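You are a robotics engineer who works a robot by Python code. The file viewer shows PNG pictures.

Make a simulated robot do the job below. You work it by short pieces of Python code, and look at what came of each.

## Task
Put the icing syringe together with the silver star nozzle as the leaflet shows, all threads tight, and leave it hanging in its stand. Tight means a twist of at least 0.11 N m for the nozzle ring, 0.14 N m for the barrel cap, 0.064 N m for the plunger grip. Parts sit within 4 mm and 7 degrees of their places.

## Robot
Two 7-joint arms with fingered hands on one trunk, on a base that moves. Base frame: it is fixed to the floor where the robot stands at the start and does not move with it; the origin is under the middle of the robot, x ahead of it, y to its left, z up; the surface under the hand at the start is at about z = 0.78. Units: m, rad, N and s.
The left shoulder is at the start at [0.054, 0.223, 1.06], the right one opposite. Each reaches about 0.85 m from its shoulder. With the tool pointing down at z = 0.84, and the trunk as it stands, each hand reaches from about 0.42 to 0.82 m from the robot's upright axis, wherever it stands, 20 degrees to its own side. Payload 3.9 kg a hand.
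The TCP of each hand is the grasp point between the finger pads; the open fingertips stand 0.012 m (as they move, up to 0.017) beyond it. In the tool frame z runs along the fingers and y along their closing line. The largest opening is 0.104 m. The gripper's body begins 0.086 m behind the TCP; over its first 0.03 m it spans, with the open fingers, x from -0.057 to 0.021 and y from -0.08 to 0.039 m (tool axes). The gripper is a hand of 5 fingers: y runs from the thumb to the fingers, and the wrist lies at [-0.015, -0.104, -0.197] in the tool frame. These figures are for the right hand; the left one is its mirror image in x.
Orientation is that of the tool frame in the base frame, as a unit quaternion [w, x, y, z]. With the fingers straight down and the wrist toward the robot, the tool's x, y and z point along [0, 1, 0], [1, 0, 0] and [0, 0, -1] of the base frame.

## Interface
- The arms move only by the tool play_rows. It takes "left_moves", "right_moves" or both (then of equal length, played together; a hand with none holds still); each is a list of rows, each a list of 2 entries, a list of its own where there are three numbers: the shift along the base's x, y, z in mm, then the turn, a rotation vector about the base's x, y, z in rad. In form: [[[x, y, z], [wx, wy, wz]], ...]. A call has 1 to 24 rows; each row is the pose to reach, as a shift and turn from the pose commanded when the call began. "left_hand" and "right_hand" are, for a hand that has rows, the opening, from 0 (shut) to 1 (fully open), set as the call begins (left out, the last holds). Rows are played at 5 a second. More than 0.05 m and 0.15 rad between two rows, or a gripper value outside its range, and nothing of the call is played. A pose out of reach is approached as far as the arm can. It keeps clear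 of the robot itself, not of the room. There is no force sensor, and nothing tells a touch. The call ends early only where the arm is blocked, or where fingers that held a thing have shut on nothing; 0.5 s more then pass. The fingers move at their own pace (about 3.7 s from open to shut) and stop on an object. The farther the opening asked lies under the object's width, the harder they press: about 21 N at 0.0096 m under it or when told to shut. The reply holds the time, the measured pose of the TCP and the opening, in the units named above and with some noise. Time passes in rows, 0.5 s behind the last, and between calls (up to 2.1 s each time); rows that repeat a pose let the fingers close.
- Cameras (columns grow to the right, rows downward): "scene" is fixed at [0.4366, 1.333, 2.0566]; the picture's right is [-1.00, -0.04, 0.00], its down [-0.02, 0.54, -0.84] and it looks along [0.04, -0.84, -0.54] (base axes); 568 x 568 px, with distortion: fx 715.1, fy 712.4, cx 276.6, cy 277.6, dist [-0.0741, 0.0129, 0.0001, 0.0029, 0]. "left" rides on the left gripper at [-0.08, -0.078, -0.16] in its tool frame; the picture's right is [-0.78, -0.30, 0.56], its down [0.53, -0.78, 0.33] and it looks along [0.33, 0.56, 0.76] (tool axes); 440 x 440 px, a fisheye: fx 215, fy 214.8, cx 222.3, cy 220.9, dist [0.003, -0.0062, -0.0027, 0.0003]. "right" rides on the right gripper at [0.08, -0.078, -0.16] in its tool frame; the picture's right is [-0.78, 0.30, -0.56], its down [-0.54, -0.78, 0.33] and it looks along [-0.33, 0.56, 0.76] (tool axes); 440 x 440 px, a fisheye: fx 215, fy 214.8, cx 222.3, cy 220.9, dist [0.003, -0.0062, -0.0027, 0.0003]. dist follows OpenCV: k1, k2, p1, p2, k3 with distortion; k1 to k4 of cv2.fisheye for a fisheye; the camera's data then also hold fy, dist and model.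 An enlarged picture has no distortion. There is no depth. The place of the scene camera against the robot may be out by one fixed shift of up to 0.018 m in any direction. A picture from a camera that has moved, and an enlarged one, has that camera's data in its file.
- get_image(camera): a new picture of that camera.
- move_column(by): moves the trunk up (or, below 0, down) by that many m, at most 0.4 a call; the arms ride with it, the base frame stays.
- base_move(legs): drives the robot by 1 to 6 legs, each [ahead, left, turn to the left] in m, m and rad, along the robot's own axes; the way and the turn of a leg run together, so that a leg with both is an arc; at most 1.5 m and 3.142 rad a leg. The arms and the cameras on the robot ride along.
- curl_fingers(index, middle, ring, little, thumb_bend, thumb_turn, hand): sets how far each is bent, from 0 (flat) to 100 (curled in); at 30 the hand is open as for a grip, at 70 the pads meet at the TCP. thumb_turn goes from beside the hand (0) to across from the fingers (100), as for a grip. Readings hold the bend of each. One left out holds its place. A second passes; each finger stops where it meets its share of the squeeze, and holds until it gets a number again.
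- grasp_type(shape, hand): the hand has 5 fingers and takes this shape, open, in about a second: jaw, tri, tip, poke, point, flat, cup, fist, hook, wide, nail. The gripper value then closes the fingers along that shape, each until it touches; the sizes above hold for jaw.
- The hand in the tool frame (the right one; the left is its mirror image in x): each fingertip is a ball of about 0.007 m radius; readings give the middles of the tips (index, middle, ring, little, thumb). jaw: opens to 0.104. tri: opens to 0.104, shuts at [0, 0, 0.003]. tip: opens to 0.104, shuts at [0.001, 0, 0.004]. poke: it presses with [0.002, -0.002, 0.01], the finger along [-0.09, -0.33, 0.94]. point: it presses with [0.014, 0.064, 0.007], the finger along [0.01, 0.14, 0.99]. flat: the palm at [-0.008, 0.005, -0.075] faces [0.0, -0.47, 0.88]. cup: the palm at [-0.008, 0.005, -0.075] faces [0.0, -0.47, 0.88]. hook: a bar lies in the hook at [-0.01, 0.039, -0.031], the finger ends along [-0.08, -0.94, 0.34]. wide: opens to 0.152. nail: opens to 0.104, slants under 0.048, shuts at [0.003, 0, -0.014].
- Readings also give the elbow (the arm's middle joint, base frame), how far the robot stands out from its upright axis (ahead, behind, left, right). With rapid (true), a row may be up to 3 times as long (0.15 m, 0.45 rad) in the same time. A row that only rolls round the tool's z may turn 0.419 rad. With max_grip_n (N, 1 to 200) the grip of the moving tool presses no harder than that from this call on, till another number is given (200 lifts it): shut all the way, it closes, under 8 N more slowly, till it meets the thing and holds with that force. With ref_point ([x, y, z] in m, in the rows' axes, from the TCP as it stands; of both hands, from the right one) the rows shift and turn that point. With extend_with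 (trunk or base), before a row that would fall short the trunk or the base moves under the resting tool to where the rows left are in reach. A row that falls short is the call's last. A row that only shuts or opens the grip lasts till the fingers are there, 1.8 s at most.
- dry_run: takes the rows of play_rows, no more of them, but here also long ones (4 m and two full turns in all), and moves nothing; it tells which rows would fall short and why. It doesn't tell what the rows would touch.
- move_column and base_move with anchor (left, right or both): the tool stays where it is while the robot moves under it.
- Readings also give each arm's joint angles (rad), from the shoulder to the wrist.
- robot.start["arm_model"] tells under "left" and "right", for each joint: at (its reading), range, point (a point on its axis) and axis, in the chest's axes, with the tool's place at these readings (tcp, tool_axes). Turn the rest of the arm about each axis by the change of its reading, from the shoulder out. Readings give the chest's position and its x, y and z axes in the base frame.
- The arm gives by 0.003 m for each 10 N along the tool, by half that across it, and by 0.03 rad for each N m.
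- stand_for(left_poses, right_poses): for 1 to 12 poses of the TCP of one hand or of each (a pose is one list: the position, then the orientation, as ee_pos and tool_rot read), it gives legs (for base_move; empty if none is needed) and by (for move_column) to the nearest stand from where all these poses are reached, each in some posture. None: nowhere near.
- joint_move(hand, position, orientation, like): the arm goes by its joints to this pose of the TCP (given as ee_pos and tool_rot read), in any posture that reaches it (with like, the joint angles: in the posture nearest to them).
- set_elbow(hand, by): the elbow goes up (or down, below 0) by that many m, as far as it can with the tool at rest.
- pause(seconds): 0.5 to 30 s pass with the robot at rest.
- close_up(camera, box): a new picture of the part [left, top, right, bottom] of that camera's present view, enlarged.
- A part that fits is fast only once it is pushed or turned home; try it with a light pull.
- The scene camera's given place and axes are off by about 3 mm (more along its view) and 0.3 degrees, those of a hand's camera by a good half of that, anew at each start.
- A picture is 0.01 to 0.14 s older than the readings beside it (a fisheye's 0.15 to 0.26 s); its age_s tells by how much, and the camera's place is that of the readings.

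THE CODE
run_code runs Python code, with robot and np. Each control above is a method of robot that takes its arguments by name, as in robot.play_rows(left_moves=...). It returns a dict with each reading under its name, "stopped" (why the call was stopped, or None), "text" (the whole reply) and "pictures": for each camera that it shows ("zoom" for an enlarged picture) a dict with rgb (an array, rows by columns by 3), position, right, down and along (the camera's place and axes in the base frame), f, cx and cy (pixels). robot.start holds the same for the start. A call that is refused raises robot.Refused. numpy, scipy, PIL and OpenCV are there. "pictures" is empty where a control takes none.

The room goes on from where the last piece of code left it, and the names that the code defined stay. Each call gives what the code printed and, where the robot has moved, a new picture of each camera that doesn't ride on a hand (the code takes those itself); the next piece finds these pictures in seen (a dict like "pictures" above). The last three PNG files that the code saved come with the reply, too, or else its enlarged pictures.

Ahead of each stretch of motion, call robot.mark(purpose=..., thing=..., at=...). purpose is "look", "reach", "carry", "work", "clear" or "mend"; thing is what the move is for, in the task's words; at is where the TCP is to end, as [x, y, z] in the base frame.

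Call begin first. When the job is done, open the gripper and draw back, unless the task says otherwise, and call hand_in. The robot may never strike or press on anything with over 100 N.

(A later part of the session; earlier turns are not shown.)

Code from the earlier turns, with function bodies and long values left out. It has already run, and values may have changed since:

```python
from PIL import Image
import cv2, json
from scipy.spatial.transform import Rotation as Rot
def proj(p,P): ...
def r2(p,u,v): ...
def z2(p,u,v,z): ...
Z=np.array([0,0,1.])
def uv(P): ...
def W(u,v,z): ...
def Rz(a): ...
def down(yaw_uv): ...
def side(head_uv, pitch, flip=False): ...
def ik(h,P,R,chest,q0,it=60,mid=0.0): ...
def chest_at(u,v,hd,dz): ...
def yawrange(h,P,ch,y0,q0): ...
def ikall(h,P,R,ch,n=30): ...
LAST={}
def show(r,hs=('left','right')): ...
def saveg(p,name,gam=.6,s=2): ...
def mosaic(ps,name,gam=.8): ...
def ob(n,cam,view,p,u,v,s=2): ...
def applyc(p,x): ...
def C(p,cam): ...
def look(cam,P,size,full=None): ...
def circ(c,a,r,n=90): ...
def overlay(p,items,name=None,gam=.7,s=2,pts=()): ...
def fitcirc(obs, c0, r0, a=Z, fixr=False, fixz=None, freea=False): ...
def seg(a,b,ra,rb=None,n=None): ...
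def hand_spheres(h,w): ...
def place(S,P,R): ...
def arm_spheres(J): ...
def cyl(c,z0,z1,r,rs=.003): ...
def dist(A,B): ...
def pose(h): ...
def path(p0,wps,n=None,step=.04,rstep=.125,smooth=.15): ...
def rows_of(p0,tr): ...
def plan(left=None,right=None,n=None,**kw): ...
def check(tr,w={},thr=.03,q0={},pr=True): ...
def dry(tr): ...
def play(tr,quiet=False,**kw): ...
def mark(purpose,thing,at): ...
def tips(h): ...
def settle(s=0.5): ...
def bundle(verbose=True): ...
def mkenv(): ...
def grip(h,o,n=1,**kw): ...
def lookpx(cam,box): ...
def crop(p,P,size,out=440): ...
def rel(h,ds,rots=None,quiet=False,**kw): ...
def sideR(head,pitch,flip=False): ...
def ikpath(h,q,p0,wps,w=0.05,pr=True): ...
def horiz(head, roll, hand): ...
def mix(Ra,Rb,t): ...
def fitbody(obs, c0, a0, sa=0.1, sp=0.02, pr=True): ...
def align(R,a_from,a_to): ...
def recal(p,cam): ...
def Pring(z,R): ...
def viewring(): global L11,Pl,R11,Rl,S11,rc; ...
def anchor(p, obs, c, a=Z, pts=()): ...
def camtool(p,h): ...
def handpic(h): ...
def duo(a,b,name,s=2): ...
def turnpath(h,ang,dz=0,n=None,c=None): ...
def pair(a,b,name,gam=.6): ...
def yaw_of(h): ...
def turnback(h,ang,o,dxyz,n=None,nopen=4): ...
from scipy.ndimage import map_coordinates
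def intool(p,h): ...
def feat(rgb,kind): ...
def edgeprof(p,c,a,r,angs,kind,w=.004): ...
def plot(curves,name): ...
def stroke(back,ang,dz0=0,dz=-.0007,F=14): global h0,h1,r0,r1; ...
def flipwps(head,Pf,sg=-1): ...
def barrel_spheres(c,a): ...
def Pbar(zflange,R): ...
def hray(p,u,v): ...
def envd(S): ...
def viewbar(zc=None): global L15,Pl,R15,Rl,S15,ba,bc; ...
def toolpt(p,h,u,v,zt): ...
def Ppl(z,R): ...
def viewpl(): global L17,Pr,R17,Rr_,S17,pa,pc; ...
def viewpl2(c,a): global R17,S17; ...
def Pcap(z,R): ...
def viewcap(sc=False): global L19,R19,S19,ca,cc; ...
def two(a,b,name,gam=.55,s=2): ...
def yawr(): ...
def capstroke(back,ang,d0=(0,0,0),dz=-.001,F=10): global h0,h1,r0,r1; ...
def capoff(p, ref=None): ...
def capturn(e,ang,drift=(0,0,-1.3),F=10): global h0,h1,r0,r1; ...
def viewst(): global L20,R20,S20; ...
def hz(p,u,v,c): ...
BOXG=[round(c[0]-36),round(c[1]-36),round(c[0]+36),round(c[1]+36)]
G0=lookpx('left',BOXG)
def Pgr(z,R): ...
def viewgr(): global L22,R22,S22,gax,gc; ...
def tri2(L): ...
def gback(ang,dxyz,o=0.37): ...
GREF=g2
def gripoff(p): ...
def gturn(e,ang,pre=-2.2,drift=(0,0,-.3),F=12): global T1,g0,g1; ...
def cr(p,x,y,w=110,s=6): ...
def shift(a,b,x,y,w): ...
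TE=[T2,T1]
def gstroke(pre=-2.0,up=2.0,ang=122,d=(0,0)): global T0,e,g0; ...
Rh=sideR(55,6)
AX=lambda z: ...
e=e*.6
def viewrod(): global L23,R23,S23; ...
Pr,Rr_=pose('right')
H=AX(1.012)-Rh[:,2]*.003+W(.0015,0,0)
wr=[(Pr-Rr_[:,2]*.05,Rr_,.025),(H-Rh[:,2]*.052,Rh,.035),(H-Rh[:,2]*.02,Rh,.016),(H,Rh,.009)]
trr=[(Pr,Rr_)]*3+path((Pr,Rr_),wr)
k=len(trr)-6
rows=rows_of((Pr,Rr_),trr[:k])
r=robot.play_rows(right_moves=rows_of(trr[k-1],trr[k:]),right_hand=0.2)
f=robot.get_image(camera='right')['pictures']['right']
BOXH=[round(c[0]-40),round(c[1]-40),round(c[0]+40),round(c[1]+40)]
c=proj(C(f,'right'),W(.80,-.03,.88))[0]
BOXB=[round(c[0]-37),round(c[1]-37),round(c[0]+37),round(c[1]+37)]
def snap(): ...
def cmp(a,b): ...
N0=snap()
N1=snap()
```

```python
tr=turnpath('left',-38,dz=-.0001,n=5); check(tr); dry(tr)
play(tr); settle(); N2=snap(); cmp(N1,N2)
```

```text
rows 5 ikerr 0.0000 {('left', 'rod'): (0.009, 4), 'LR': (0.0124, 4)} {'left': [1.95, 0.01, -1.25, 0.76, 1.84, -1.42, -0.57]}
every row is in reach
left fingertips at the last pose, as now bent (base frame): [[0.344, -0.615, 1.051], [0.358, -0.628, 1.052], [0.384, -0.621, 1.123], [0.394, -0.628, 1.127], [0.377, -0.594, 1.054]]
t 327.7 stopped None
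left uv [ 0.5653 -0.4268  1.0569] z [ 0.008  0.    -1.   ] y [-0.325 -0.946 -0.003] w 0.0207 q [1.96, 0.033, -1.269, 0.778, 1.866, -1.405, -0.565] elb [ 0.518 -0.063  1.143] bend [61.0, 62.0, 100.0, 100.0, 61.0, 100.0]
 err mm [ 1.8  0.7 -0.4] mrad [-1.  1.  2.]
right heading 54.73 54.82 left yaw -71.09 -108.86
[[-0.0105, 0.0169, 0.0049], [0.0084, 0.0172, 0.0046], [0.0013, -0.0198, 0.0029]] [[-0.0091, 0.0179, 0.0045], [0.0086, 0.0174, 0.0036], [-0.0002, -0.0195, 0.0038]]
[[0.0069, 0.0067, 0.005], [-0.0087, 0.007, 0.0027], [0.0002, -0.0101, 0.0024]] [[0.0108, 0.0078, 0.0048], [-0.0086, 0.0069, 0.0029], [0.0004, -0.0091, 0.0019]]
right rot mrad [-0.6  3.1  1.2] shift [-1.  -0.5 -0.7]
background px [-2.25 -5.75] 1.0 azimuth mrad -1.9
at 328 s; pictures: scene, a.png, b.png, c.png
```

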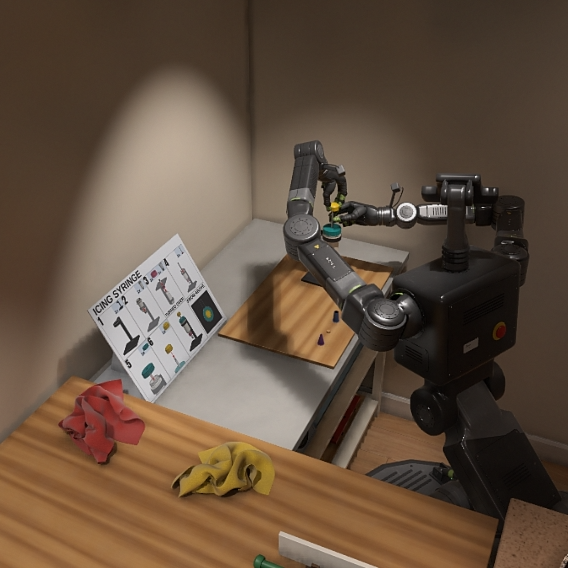

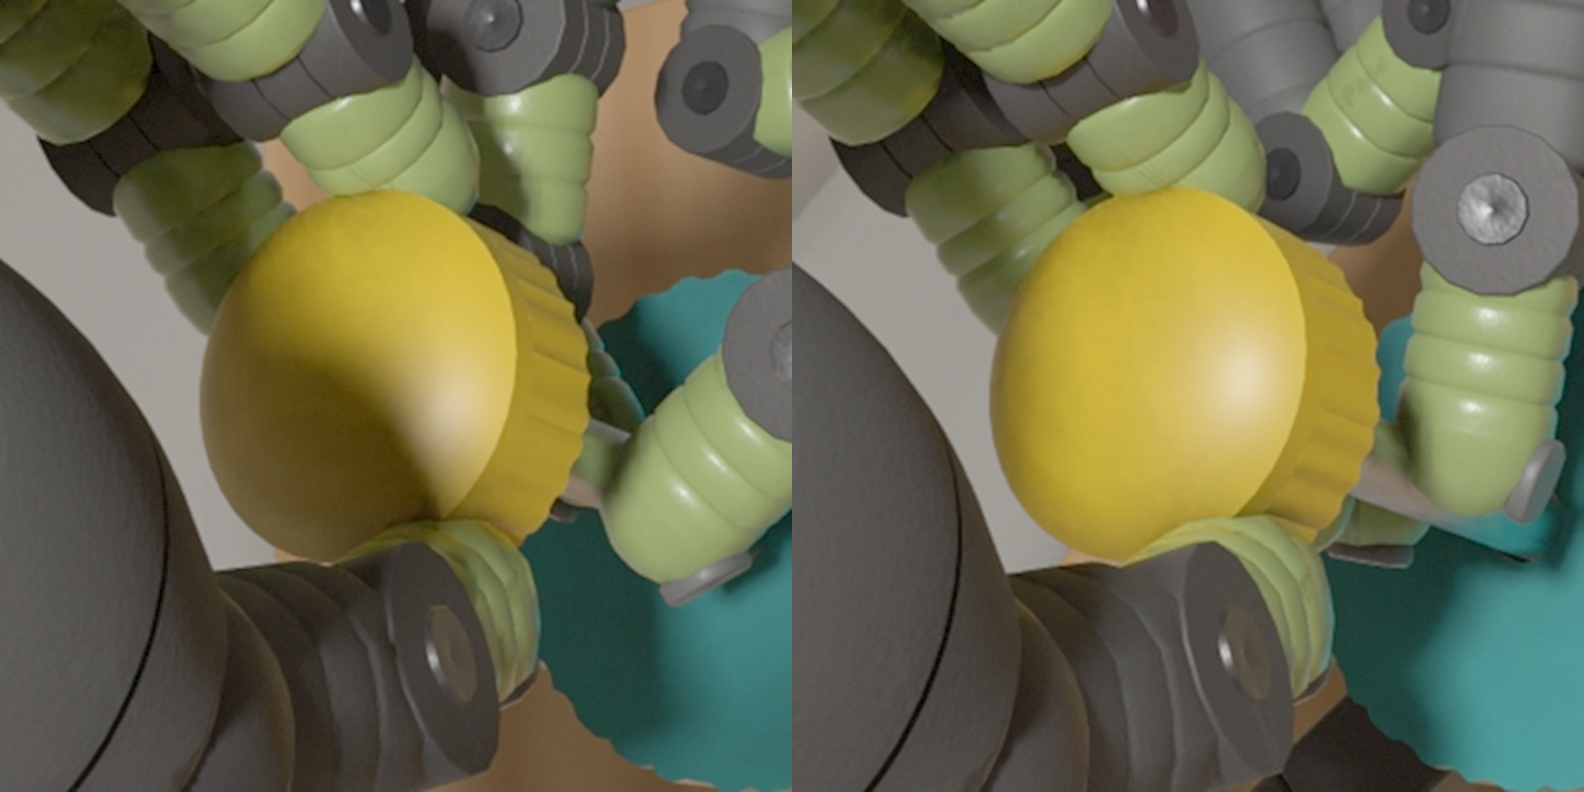

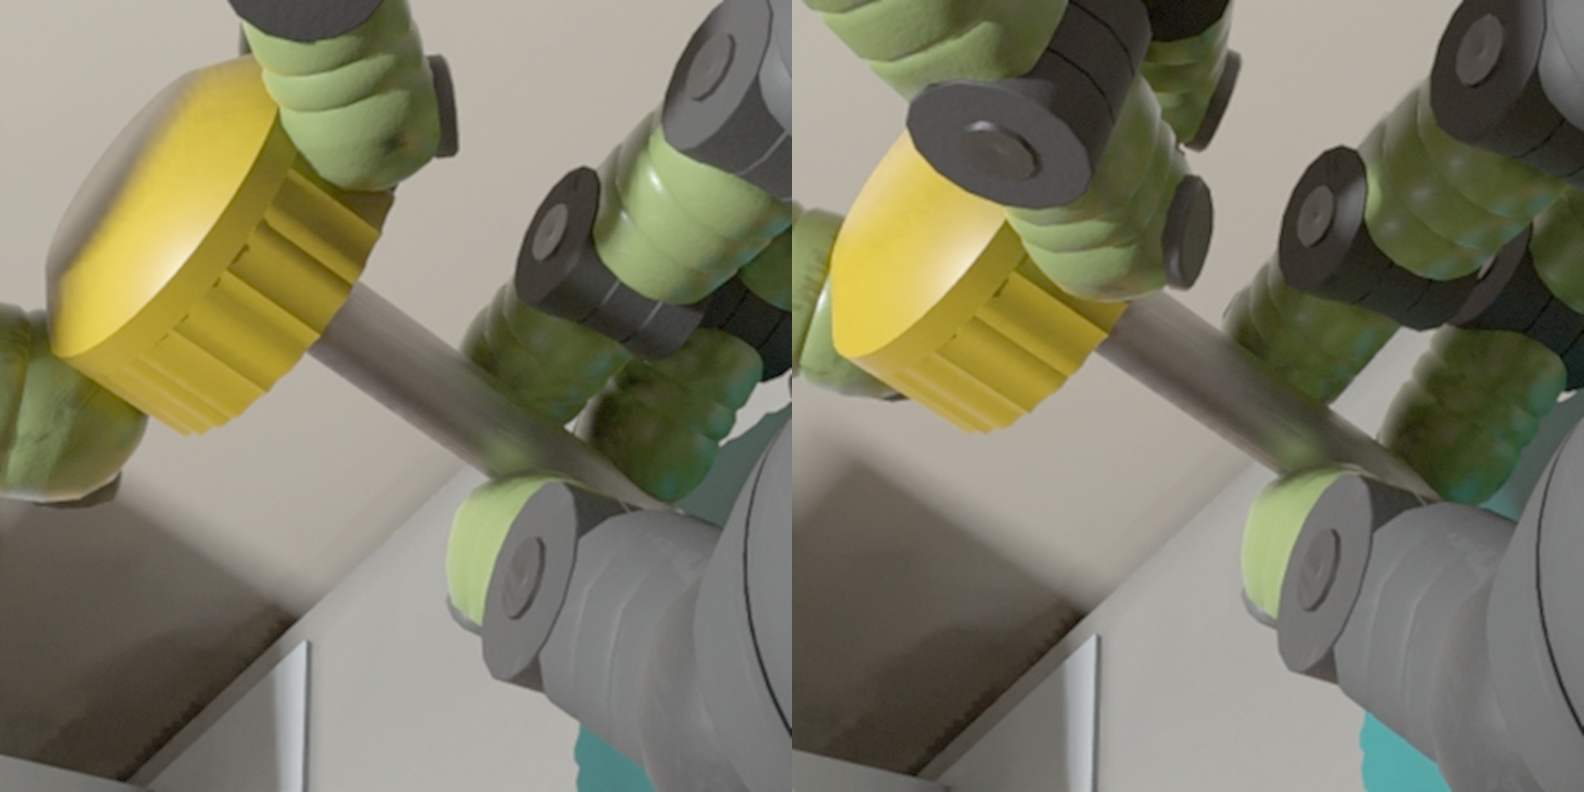

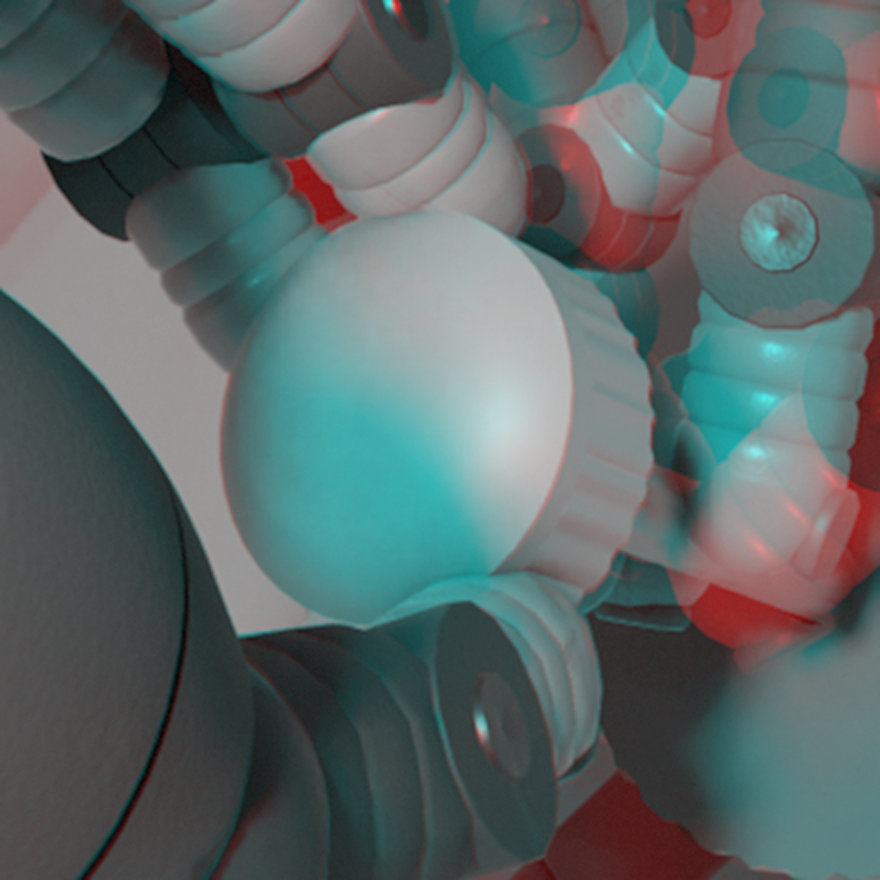

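```python
NS=[]
def hstroke(ang=104,d=(0,0,0),drift=(-.8,0,-.3)):
    global Na,Nb,e
    gback(ang,d); e=gripoff(lookpx('left',BOXG))
    if np.linalg.norm(e)>4.5: two(GREF,lookpx('left',BOXG),'a.png'); return
    e=e*.65; rel('left',[(e[0],e[1],0)]*4,left_hand=0,max_grip_n=14,quiet=True); Na=snap()
    t=turnpath('left',-ang,n=int(abs(ang)/10.4))['left']; t=[(P+W(*drift)*1e-3*(i+1)/len(t),R) for i,(P,R) in enumerate(t)]
    play({'left':t}); Nb=snap(); cmp(Na,Nb); NS.append((Na,Nb)); duo(Na['h'],Nb['h'],'c.png'); show(LAST,('right',))
hstroke(d=(-.5,0,0))
```

```text
t 331.7 stopped None
left uv [ 0.5643 -0.4279  1.0565] z [ 0.  0. -1.] y [ 0.997 -0.08   0.   ] w 0.0385 q [2.185, -0.152, -1.656, 0.932, 1.379, -1.672, 1.463] elb [ 0.458 -0.103  1.206] bend [55.0, 55.0, 95.0, 96.0, 55.0, 100.0]
 err mm [-0.4 -1.  -0.9] mrad [-0. -0.  5.]
px [  0.4 -17.5 317.8] res [29.4] uv mm [ 1.2 -0.6  0. ]
t 337.2 stopped None
left uv [ 0.5625 -0.4287  1.0554] z [ 0.002  0.    -1.   ] y [-0.321 -0.947 -0.001] w 0.0241 q [1.941, 0.019, -1.216, 0.766, 1.815, -1.426, -0.562] elb [ 0.509 -0.07   1.142] bend [64.0, 63.0, 100.0, 100.0, 59.0, 100.0]
 err mm [-1.6  0.  -0. ] mrad [-1.  2.  1.]
right heading 54.8 54.73 left yaw -4.81 -108.75
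[[-0.0084, 0.0165, 0.0042], [0.0095, 0.017, 0.0042], [-0.0004, -0.0219, 0.0028]] [[-0.0087, 0.0165, 0.003], [0.0095, 0.017, 0.0042], [-0.0004, -0.0219, 0.0028]]
[[0.0069, 0.0064, 0.0051], [-0.0096, 0.0077, 0.0035], [-0.0001, -0.0093, 0.0015]] [[0.0074, 0.0074, 0.0049], [-0.0081, 0.0063, 0.0046], [-0.0001, -0.0093, 0.0015]]
right rot mrad [-0.7  3.  -1.5] shift [ 0.4 -0.9  0.1]
background px [-1.   3.5] 0.999 azimuth mrad 1.5
t 337.2 stopped None
right uv [ 0.5618 -0.4314  1.0113] z [ 0.574  0.812 -0.105] y [ 0.817 -0.577  0.002] w 0.0014 q [1.682, 0.946, -1.648, 1.799, 2.344, 0.03, 0.684] elb [ 0.072 -0.607  1.054] bend [68.0, 70.0, 100.0, 100.0, 67.0, 100.0]
at 337 s; pictures: scene, a.png, b.png, c.png
```

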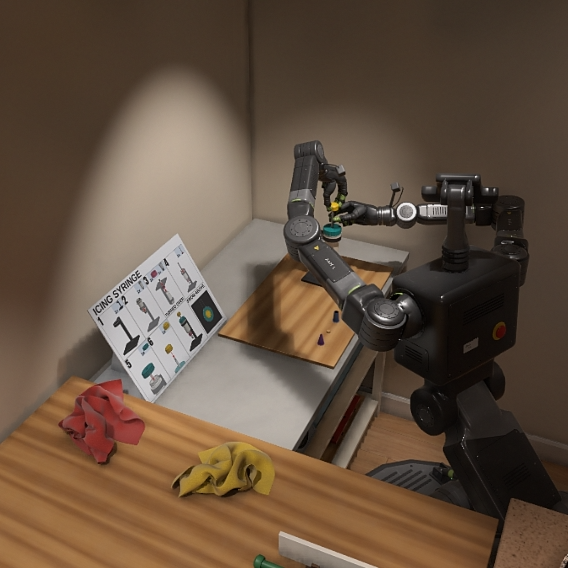

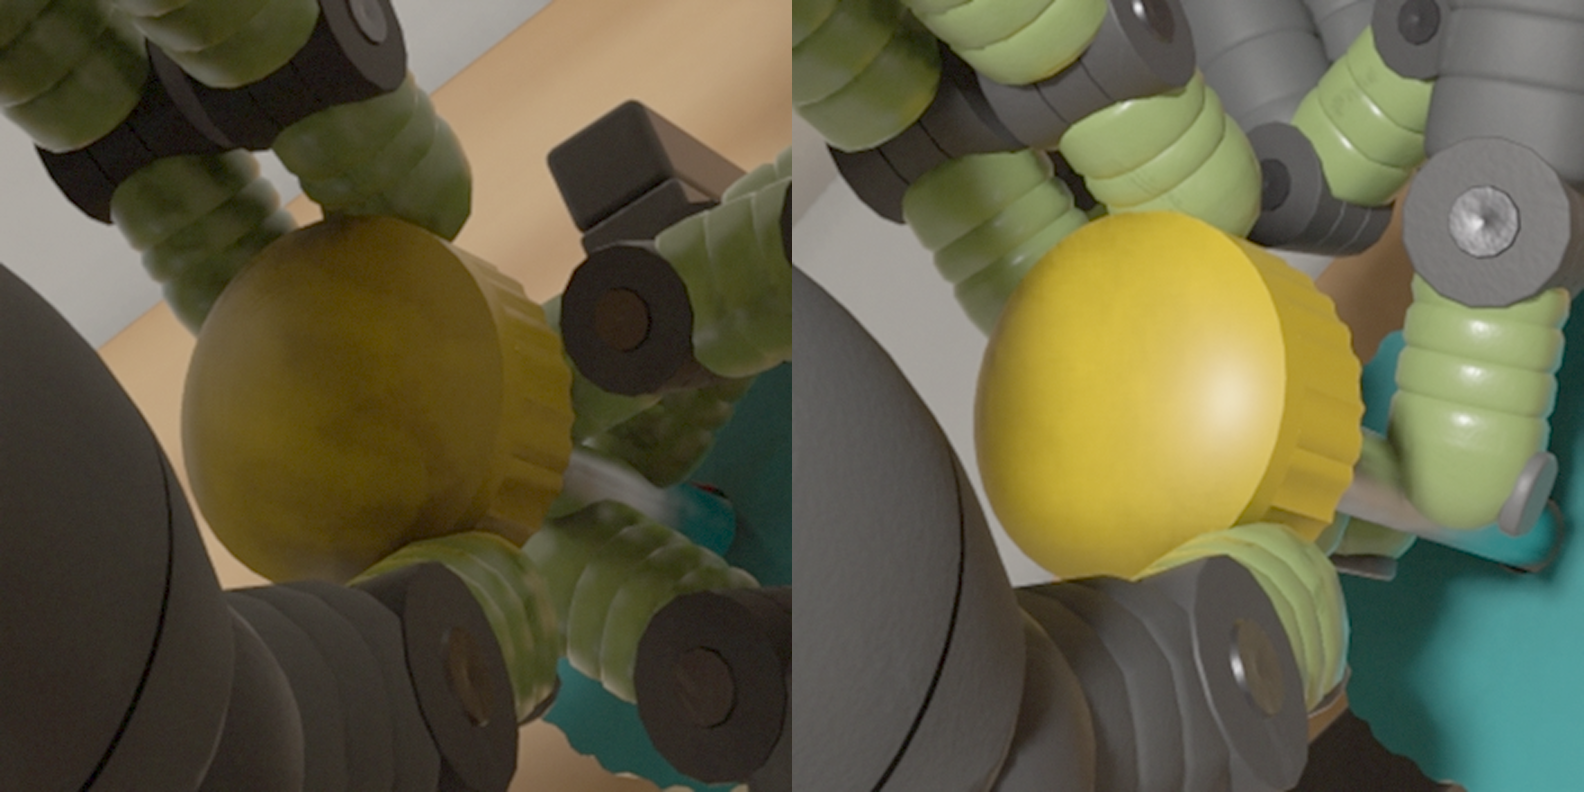

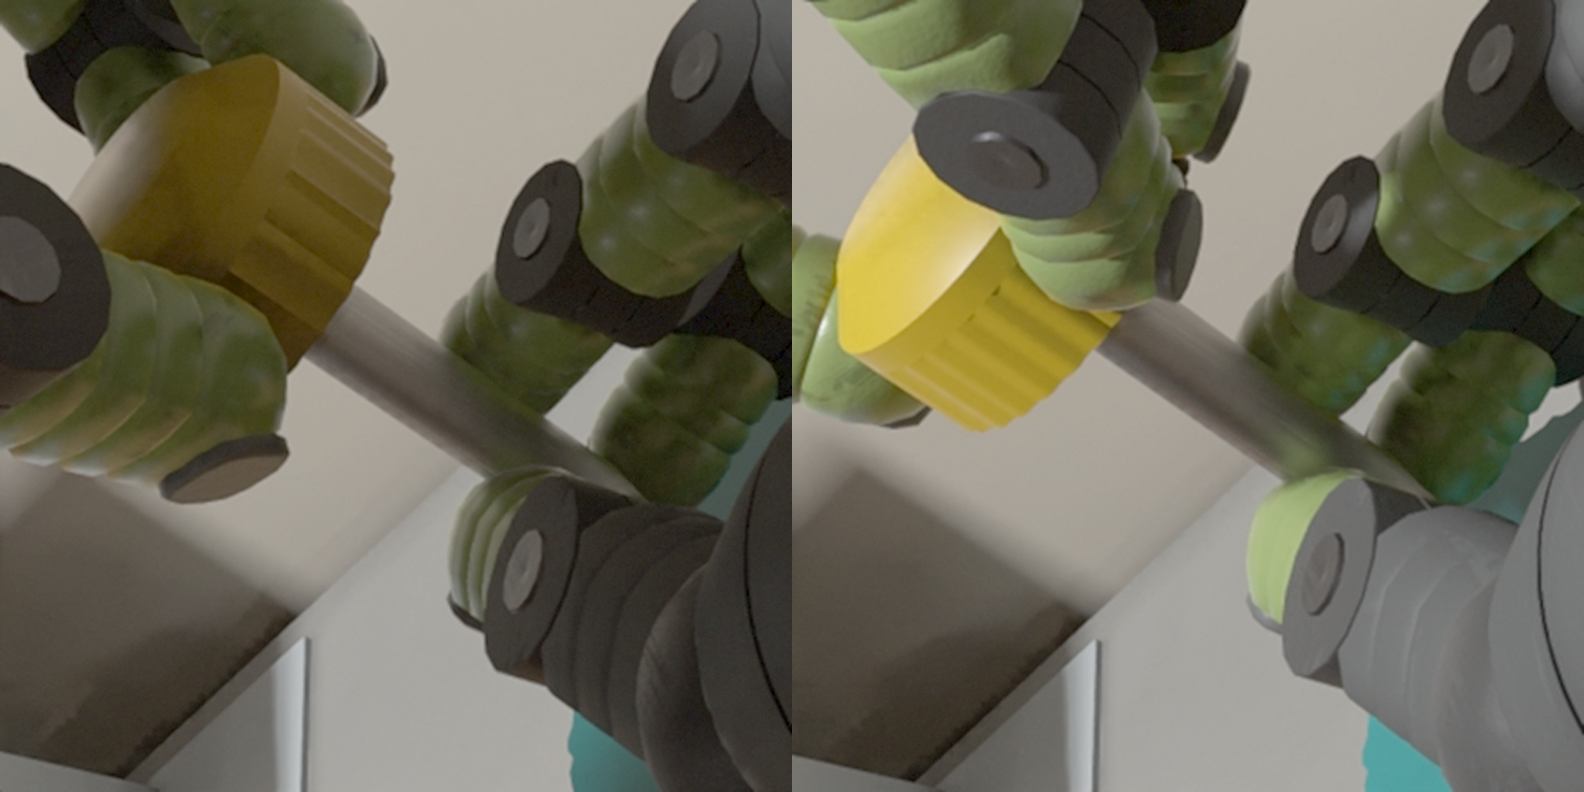

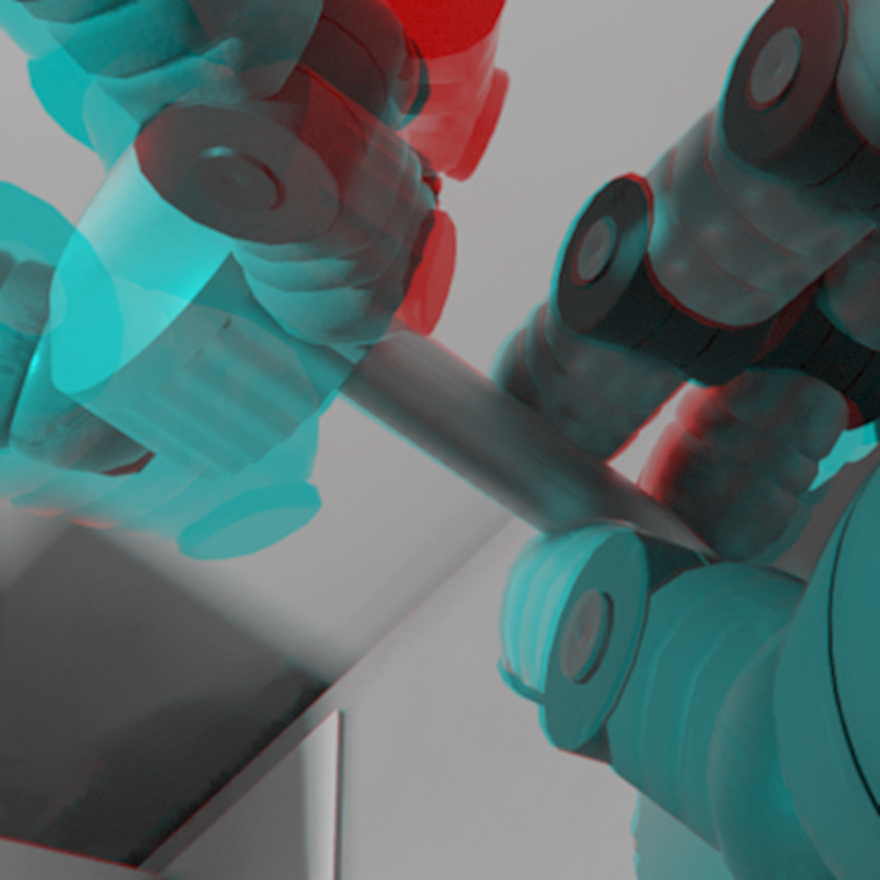

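```python
def rodstrip(p,p0,p1,hw=42,s=4):
    g=p['rgb'].astype(np.float32).mean(2); p0=np.array(p0,float); p1=np.array(p1,float); L=np.linalg.norm(p1-p0); t=(p1-p0)/L; n=np.array([-t[1],t[0]])
    a=np.arange(0,L,1/s*1.5); b=np.arange(-hw,hw,1/s*1.5); Q=p0+a[None,:,None]*t+b[:,None,None]*n; Q=(Q+.5)/2-.5
    im=np.log(map_coordinates(g,[Q[...,1],Q[...,0]],order=3)+3); hp=cv2.GaussianBlur(im,(0,0),sigmaX=10,sigmaY=2.5)-cv2.GaussianBlur(im,(0,0),sigmaX=22,sigmaY=10)
    return np.clip(128+hp*2200,0,255).astype(np.uint8)
k=2/1.8
Image.fromarray(np.vstack([np.hstack([rodstrip(N['h'],(335*k,315*k),(520*k,440*k)) for N in row]) for row in ((N0,N1),(N2,Nb),(Na,Nb))])).save('a.png')
Image.fromarray(np.vstack([np.hstack([rodstrip(t,(530,438),(780,622),hw=52,s=3) for t in row]) for row in ((TE[0],TE[1]),(TE[2],TE[3]),(TE[4],TE[4]))])).save('b.png')
```

```text
at 337 s; pictures: a.png, b.png
```

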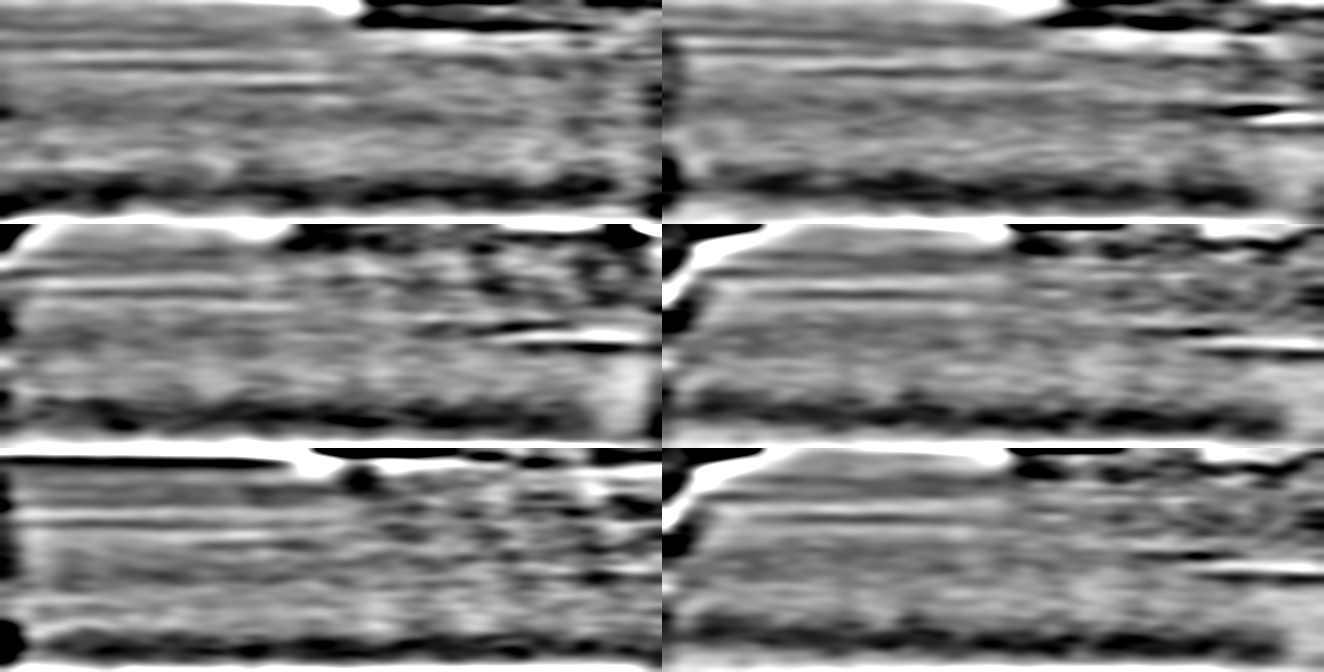

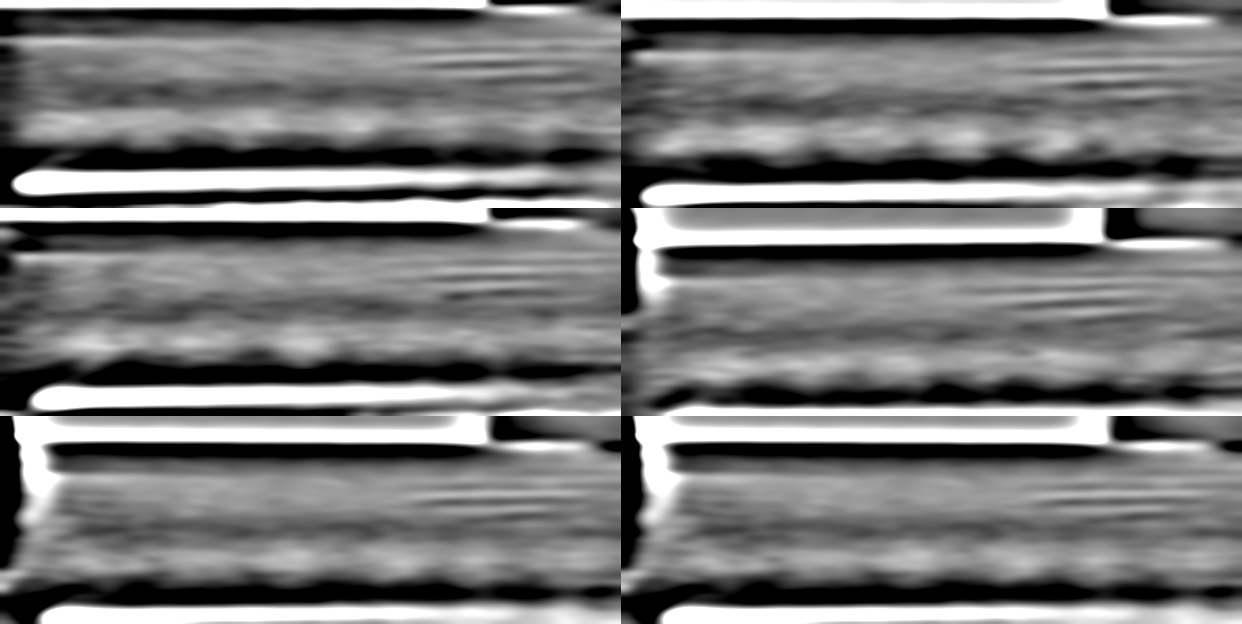

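```python
def gripoff(p,dbg=None):
    q=intool(p,'left'); rgb=np.log(cv2.GaussianBlur(p['rgb'].astype(np.float32),(0,0),1.2)+6); c0=np.array([0,-.0003,-.002])
    Q=np.vstack([proj(q,circ(c0,Z,.0162,180)),proj(q,circ(c0+Z*.0135,Z,.016,180))]); hull=cv2.convexHull(Q.astype(np.float32))[:,0]; cc=hull.mean(0)
    t=np.roll(hull,-1,0)-np.roll(hull,1,0); n=np.c_[t[:,1],-t[:,0]]; n/=np.linalg.norm(n,axis=1)[:,None]; n*=np.sign(((hull-cc)*n).sum(1))[:,None]
    k=~((n[:,1]>.55)&(n[:,0]>-.3)); hull,n=hull[k],n[k]; best=(-1,)
    F=np.dstack([rgb[...,0]-rgb[...,2],2*(rgb[...,0]-rgb[...,1]),.5*rgb[...,1]])
    for dx in np.arange(-22,22.1,1):
        for dy in np.arange(-22,22.1,1):
            a=np.round(hull+[dx,dy]-2*n).astype(int); b=np.round(hull+[dx,dy]+2*n).astype(int); s=np.sqrt(np.linalg.norm(F[a[:,1],a[:,0]]-F[b[:,1],b[:,0]],axis=1)).mean()
            if s>best[0]: best=(s,dx,dy)
    d=np.array(best[1:])*2; e=z2(q,400+d[0],420+d[1],-.002)-z2(q,400,420,-.002); et=e*1e3; e=uv(pose('left')[1]@e)*1e3; print('px',d,'score %.2f'%best[0],'tool',et.round(1),'uv mm',e.round(1)); return e
for p in (G0,GREF,N0['g'],N1['g'],N2['g'],Na['g'],Nb['g']): gripoff(p)
```

```text
px [  2. -22.] score 0.66 tool [-0.8  1.5  0. ] uv mm [-1.2 -1.2 -0. ]
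px [ -2. -24.] score 1.14 tool [-0.5  1.8 -0. ] uv mm [-1.1 -1.6 -0. ]
px [  0. -20.] score 0.82 tool [-0.6  1.5 -0. ] uv mm [-1.  -1.2 -0. ]
px [  2. -20.] score 0.90 tool [-0.7  1.4  0. ] uv mm [-1.1 -1.1 -0. ]
px [  0. -24.] score 0.98 tool [-0.7  1.7  0. ] uv mm [-1.2 -1.4 -0. ]
px [-18.   8.] score 0.73 tool [1.7 0.2 0. ] uv mm [ 1.5 -0.7  0. ]
px [-18.   4.] score 0.98 tool [1.6 0.5 0. ] uv mm [ 1.3 -1.   0. ]
at 337 s; pictures: none, as the robot has not moved
```

```python
_go2=gripoff
def gripoff(p):
    e=_go2(p)-uv(pose('left')[1]@np.array([-.5,1.2,0])); print(' net',e.round(1)); return e
hstroke(d=(-.3,1.0,0),drift=(-.5,0,-.3))
```

```text
t 341.0 stopped None
left uv [ 0.5641 -0.4271  1.0559] z [ 0.007 -0.    -1.   ] y [ 0.996 -0.088  0.007] w 0.0374 q [2.187, -0.145, -1.66, 0.946, 1.379, -1.665, 1.464] elb [ 0.459 -0.1    1.205] bend [55.0, 55.0, 95.0, 97.0, 56.0, 100.0]
 err mm [1.8 0.6 0.5] mrad [-0. -7. -6.]
px [ 4. -4.] score 0.75 tool [-0.4  0.1  0. ] uv mm [ 0.1 -0.4  0. ]
 net [-1.1  0.2 -0. ]
t 345.6 stopped None
left uv [ 0.5627 -0.4268  1.0553] z [ 0.  0. -1.] y [-0.321 -0.947  0.   ] w 0.0244 q [1.937, 0.031, -1.222, 0.791, 1.82, -1.422, -0.55] elb [ 0.515 -0.064  1.139] bend [61.0, 61.0, 100.0, 100.0, 61.0, 100.0]
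 err mm [ 1.1  0.4 -0. ] mrad [ 5. -3.  7.]
right heading 54.82 54.82 left yaw -5.17 -108.75
[[-0.0096, 0.0192, 0.004], [0.0095, 0.0186, 0.0053], [-0.001, -0.0197, 0.0025]] [[-0.0096, 0.0192, 0.004], [0.0095, 0.0186, 0.0053], [0.0004, -0.0197, 0.003]]
[[0.0074, 0.0074, 0.0049], [-0.0069, 0.0059, 0.0027], [0.0001, -0.0103, 0.0019]] [[0.007, 0.0061, 0.0043], [-0.0069, 0.0059, 0.0027], [0.0003, -0.0095, 0.0021]]
right rot mrad [0. 0. 0.] shift [-0.5 -0.1 -0.4]
background px [ 0.75 -1.25] 0.999 azimuth mrad -0.6
t 345.6 stopped None
right uv [ 0.5613 -0.4307  1.0107] z [ 0.573  0.813 -0.105] y [ 0.817 -0.576  0.   ] w 0.0007 q [1.677, 0.948, -1.644, 1.801, 2.342, 0.03, 0.682] elb [ 0.069 -0.607  1.051] bend [69.0, 70.0, 100.0, 100.0, 67.0, 100.0]
at 346 s; pictures: scene, a.png, b.png, c.png
```

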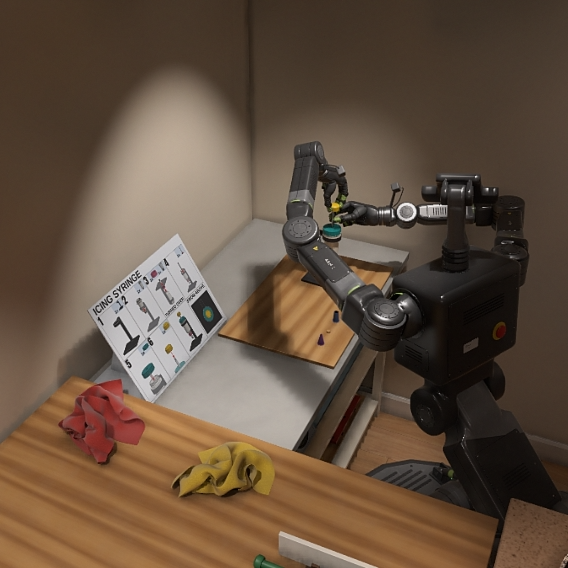

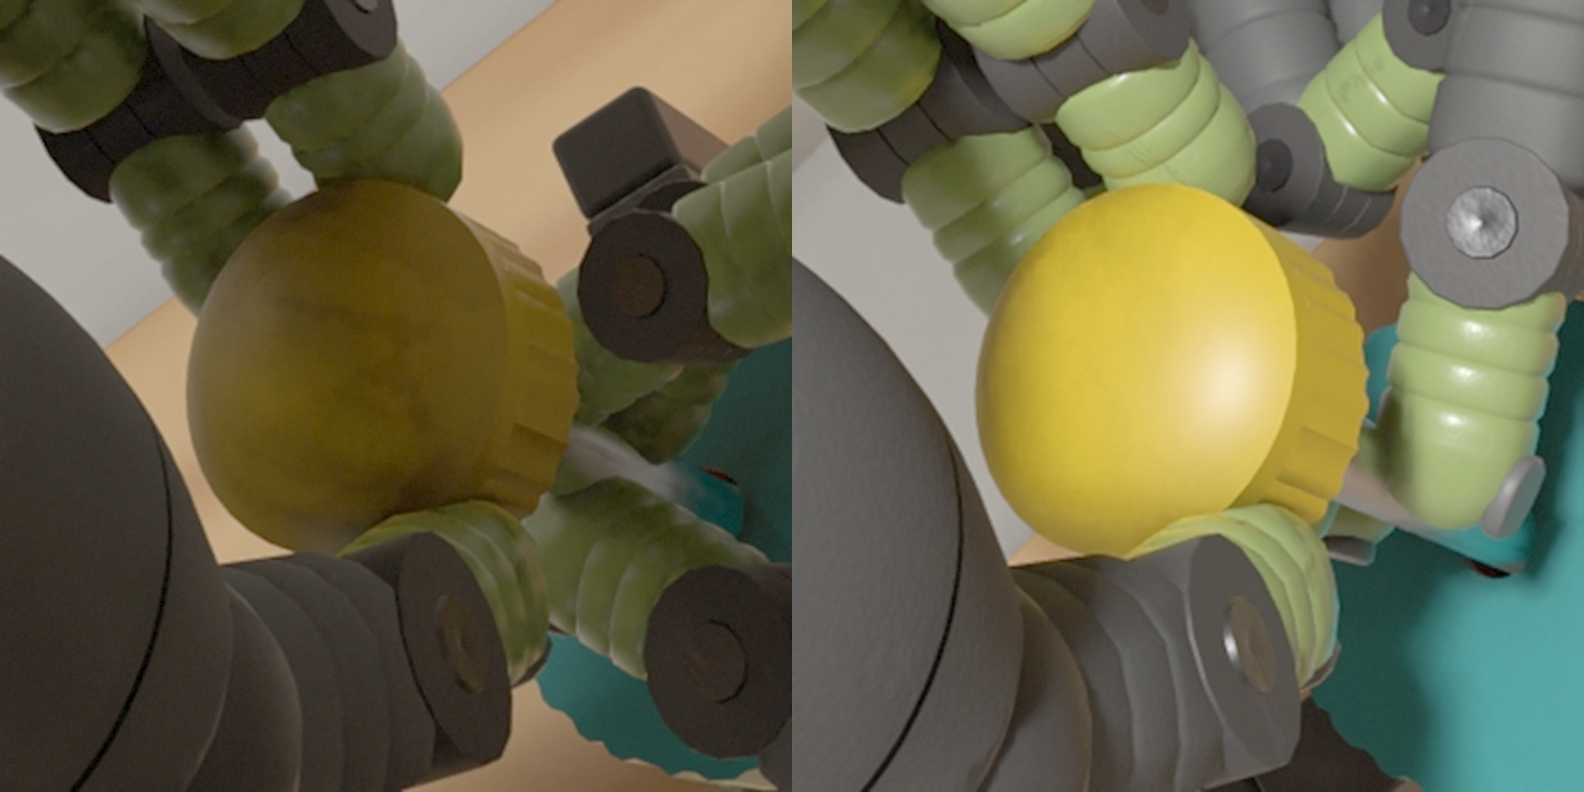

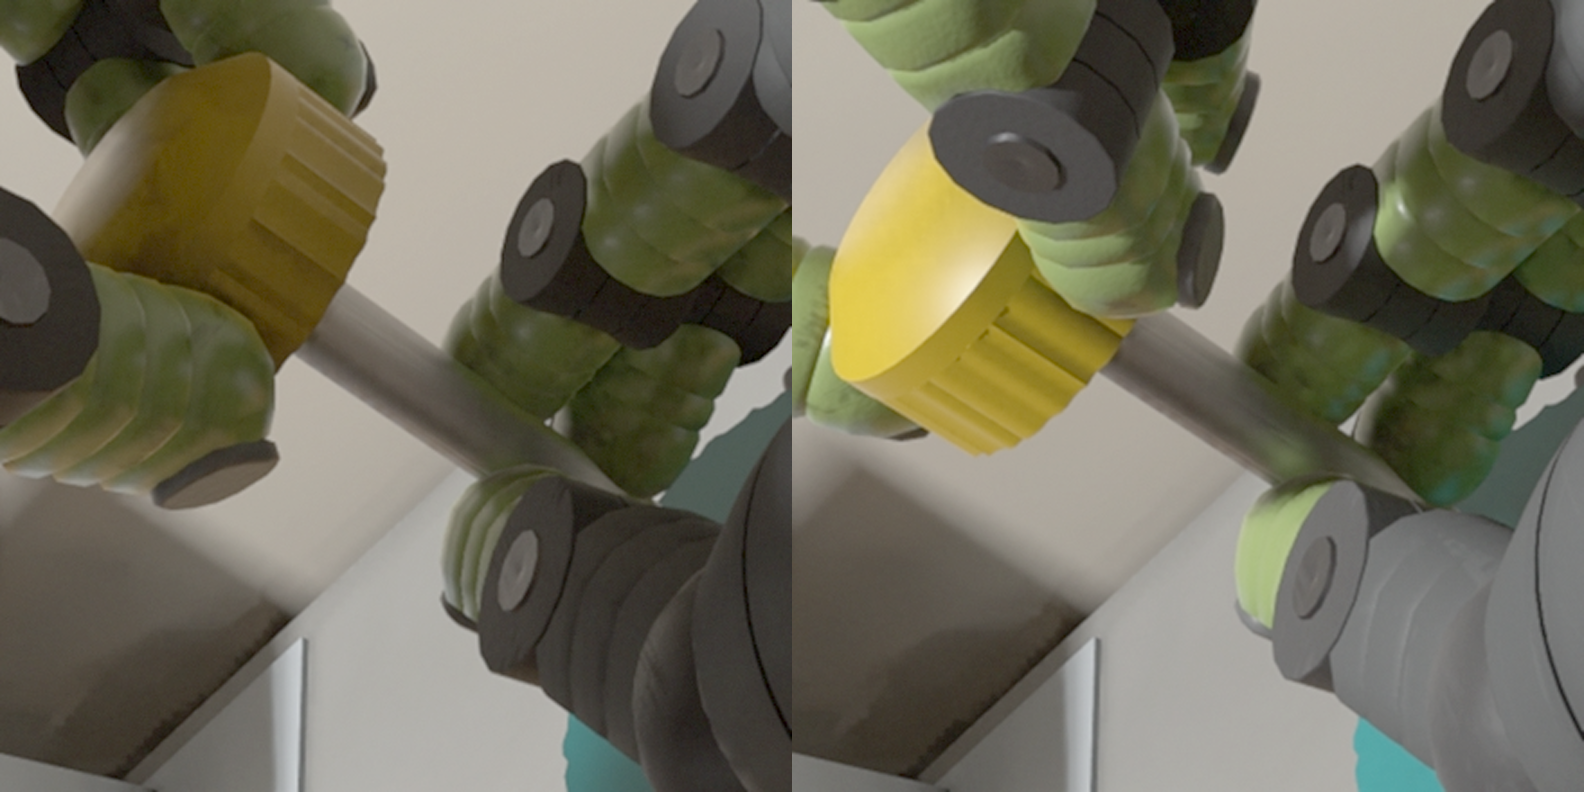

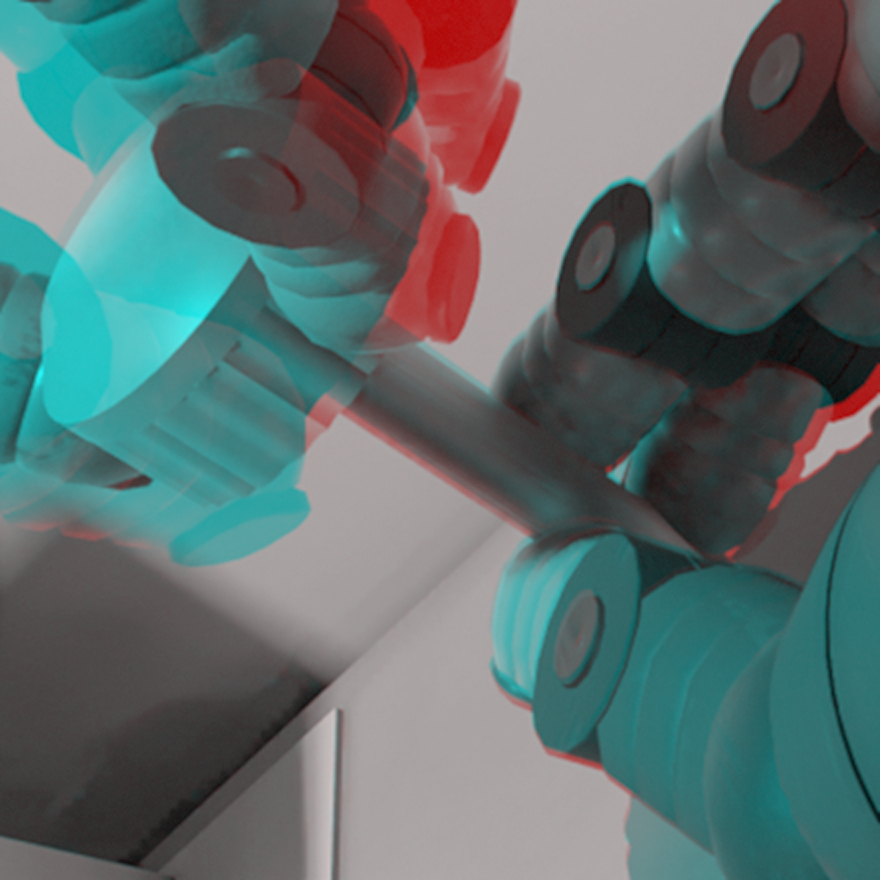

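```python
hstroke(d=(0,-.5,0),drift=(0,-.3,-.3))
```

```text
t 349.0 stopped None
left uv [ 0.5625 -0.4274  1.0565] z [ 0.004 -0.001 -1.   ] y [ 0.996 -0.084  0.004] w 0.0376 q [2.197, -0.147, -1.677, 0.951, 1.398, -1.658, 1.475] elb [ 0.457 -0.101  1.205] bend [55.0, 55.0, 95.0, 96.0, 56.0, 100.0]
 err mm [-0.2 -0.1  1.2] mrad [-1. -4. -1.]
px [-10. -24.] score 0.72 tool [0.1 2.2 0. ] uv mm [ 2.2 -0.1  0. ]
 net [1.  0.5 0. ]
t 353.6 stopped None
left uv [ 0.562  -0.4286  1.0549] z [-0.004  0.002 -1.   ] y [-0.329 -0.944 -0.   ] w 0.0235 q [1.944, 0.024, -1.229, 0.77, 1.834, -1.424, -0.565] elb [ 0.514 -0.066  1.14 ] bend [61.0, 61.0, 100.0, 100.0, 60.0, 100.0]
 err mm [-0.1  0.2 -0.2] mrad [ 3.  3. -3.]
right heading 54.83 54.82 left yaw -5.07 -109.22
[[-0.0087, 0.0188, 0.0037], [0.0093, 0.018, 0.0049], [-0.0002, -0.0207, 0.0029]] [[-0.0087, 0.0188, 0.0037], [0.0075, 0.0182, 0.0037], [-0.0002, -0.0207, 0.0029]]
[[0.0109, 0.0069, 0.0049], [-0.0091, 0.0075, 0.0039], [0.0006, -0.0079, 0.002]] [[0.0109, 0.0069, 0.0049], [-0.0091, 0.0075, 0.0039], [0.0, -0.009, 0.0021]]
right rot mrad [ 1.4  2.8 -0.6] shift [-0.2 -0.1 -0.1]
background px [-0.75  0.  ] 0.999 azimuth mrad 0.1
t 353.6 stopped None
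right uv [ 0.5613 -0.4307  1.011 ] z [ 0.573  0.813 -0.105] y [ 0.817 -0.576  0.   ] w 0.0015 q [1.684, 0.948, -1.649, 1.801, 2.344, 0.03, 0.684] elb [ 0.073 -0.607  1.052] bend [68.0, 70.0, 100.0, 100.0, 67.0, 100.0]
at 354 s; pictures: scene, a.png, b.png, c.png
```

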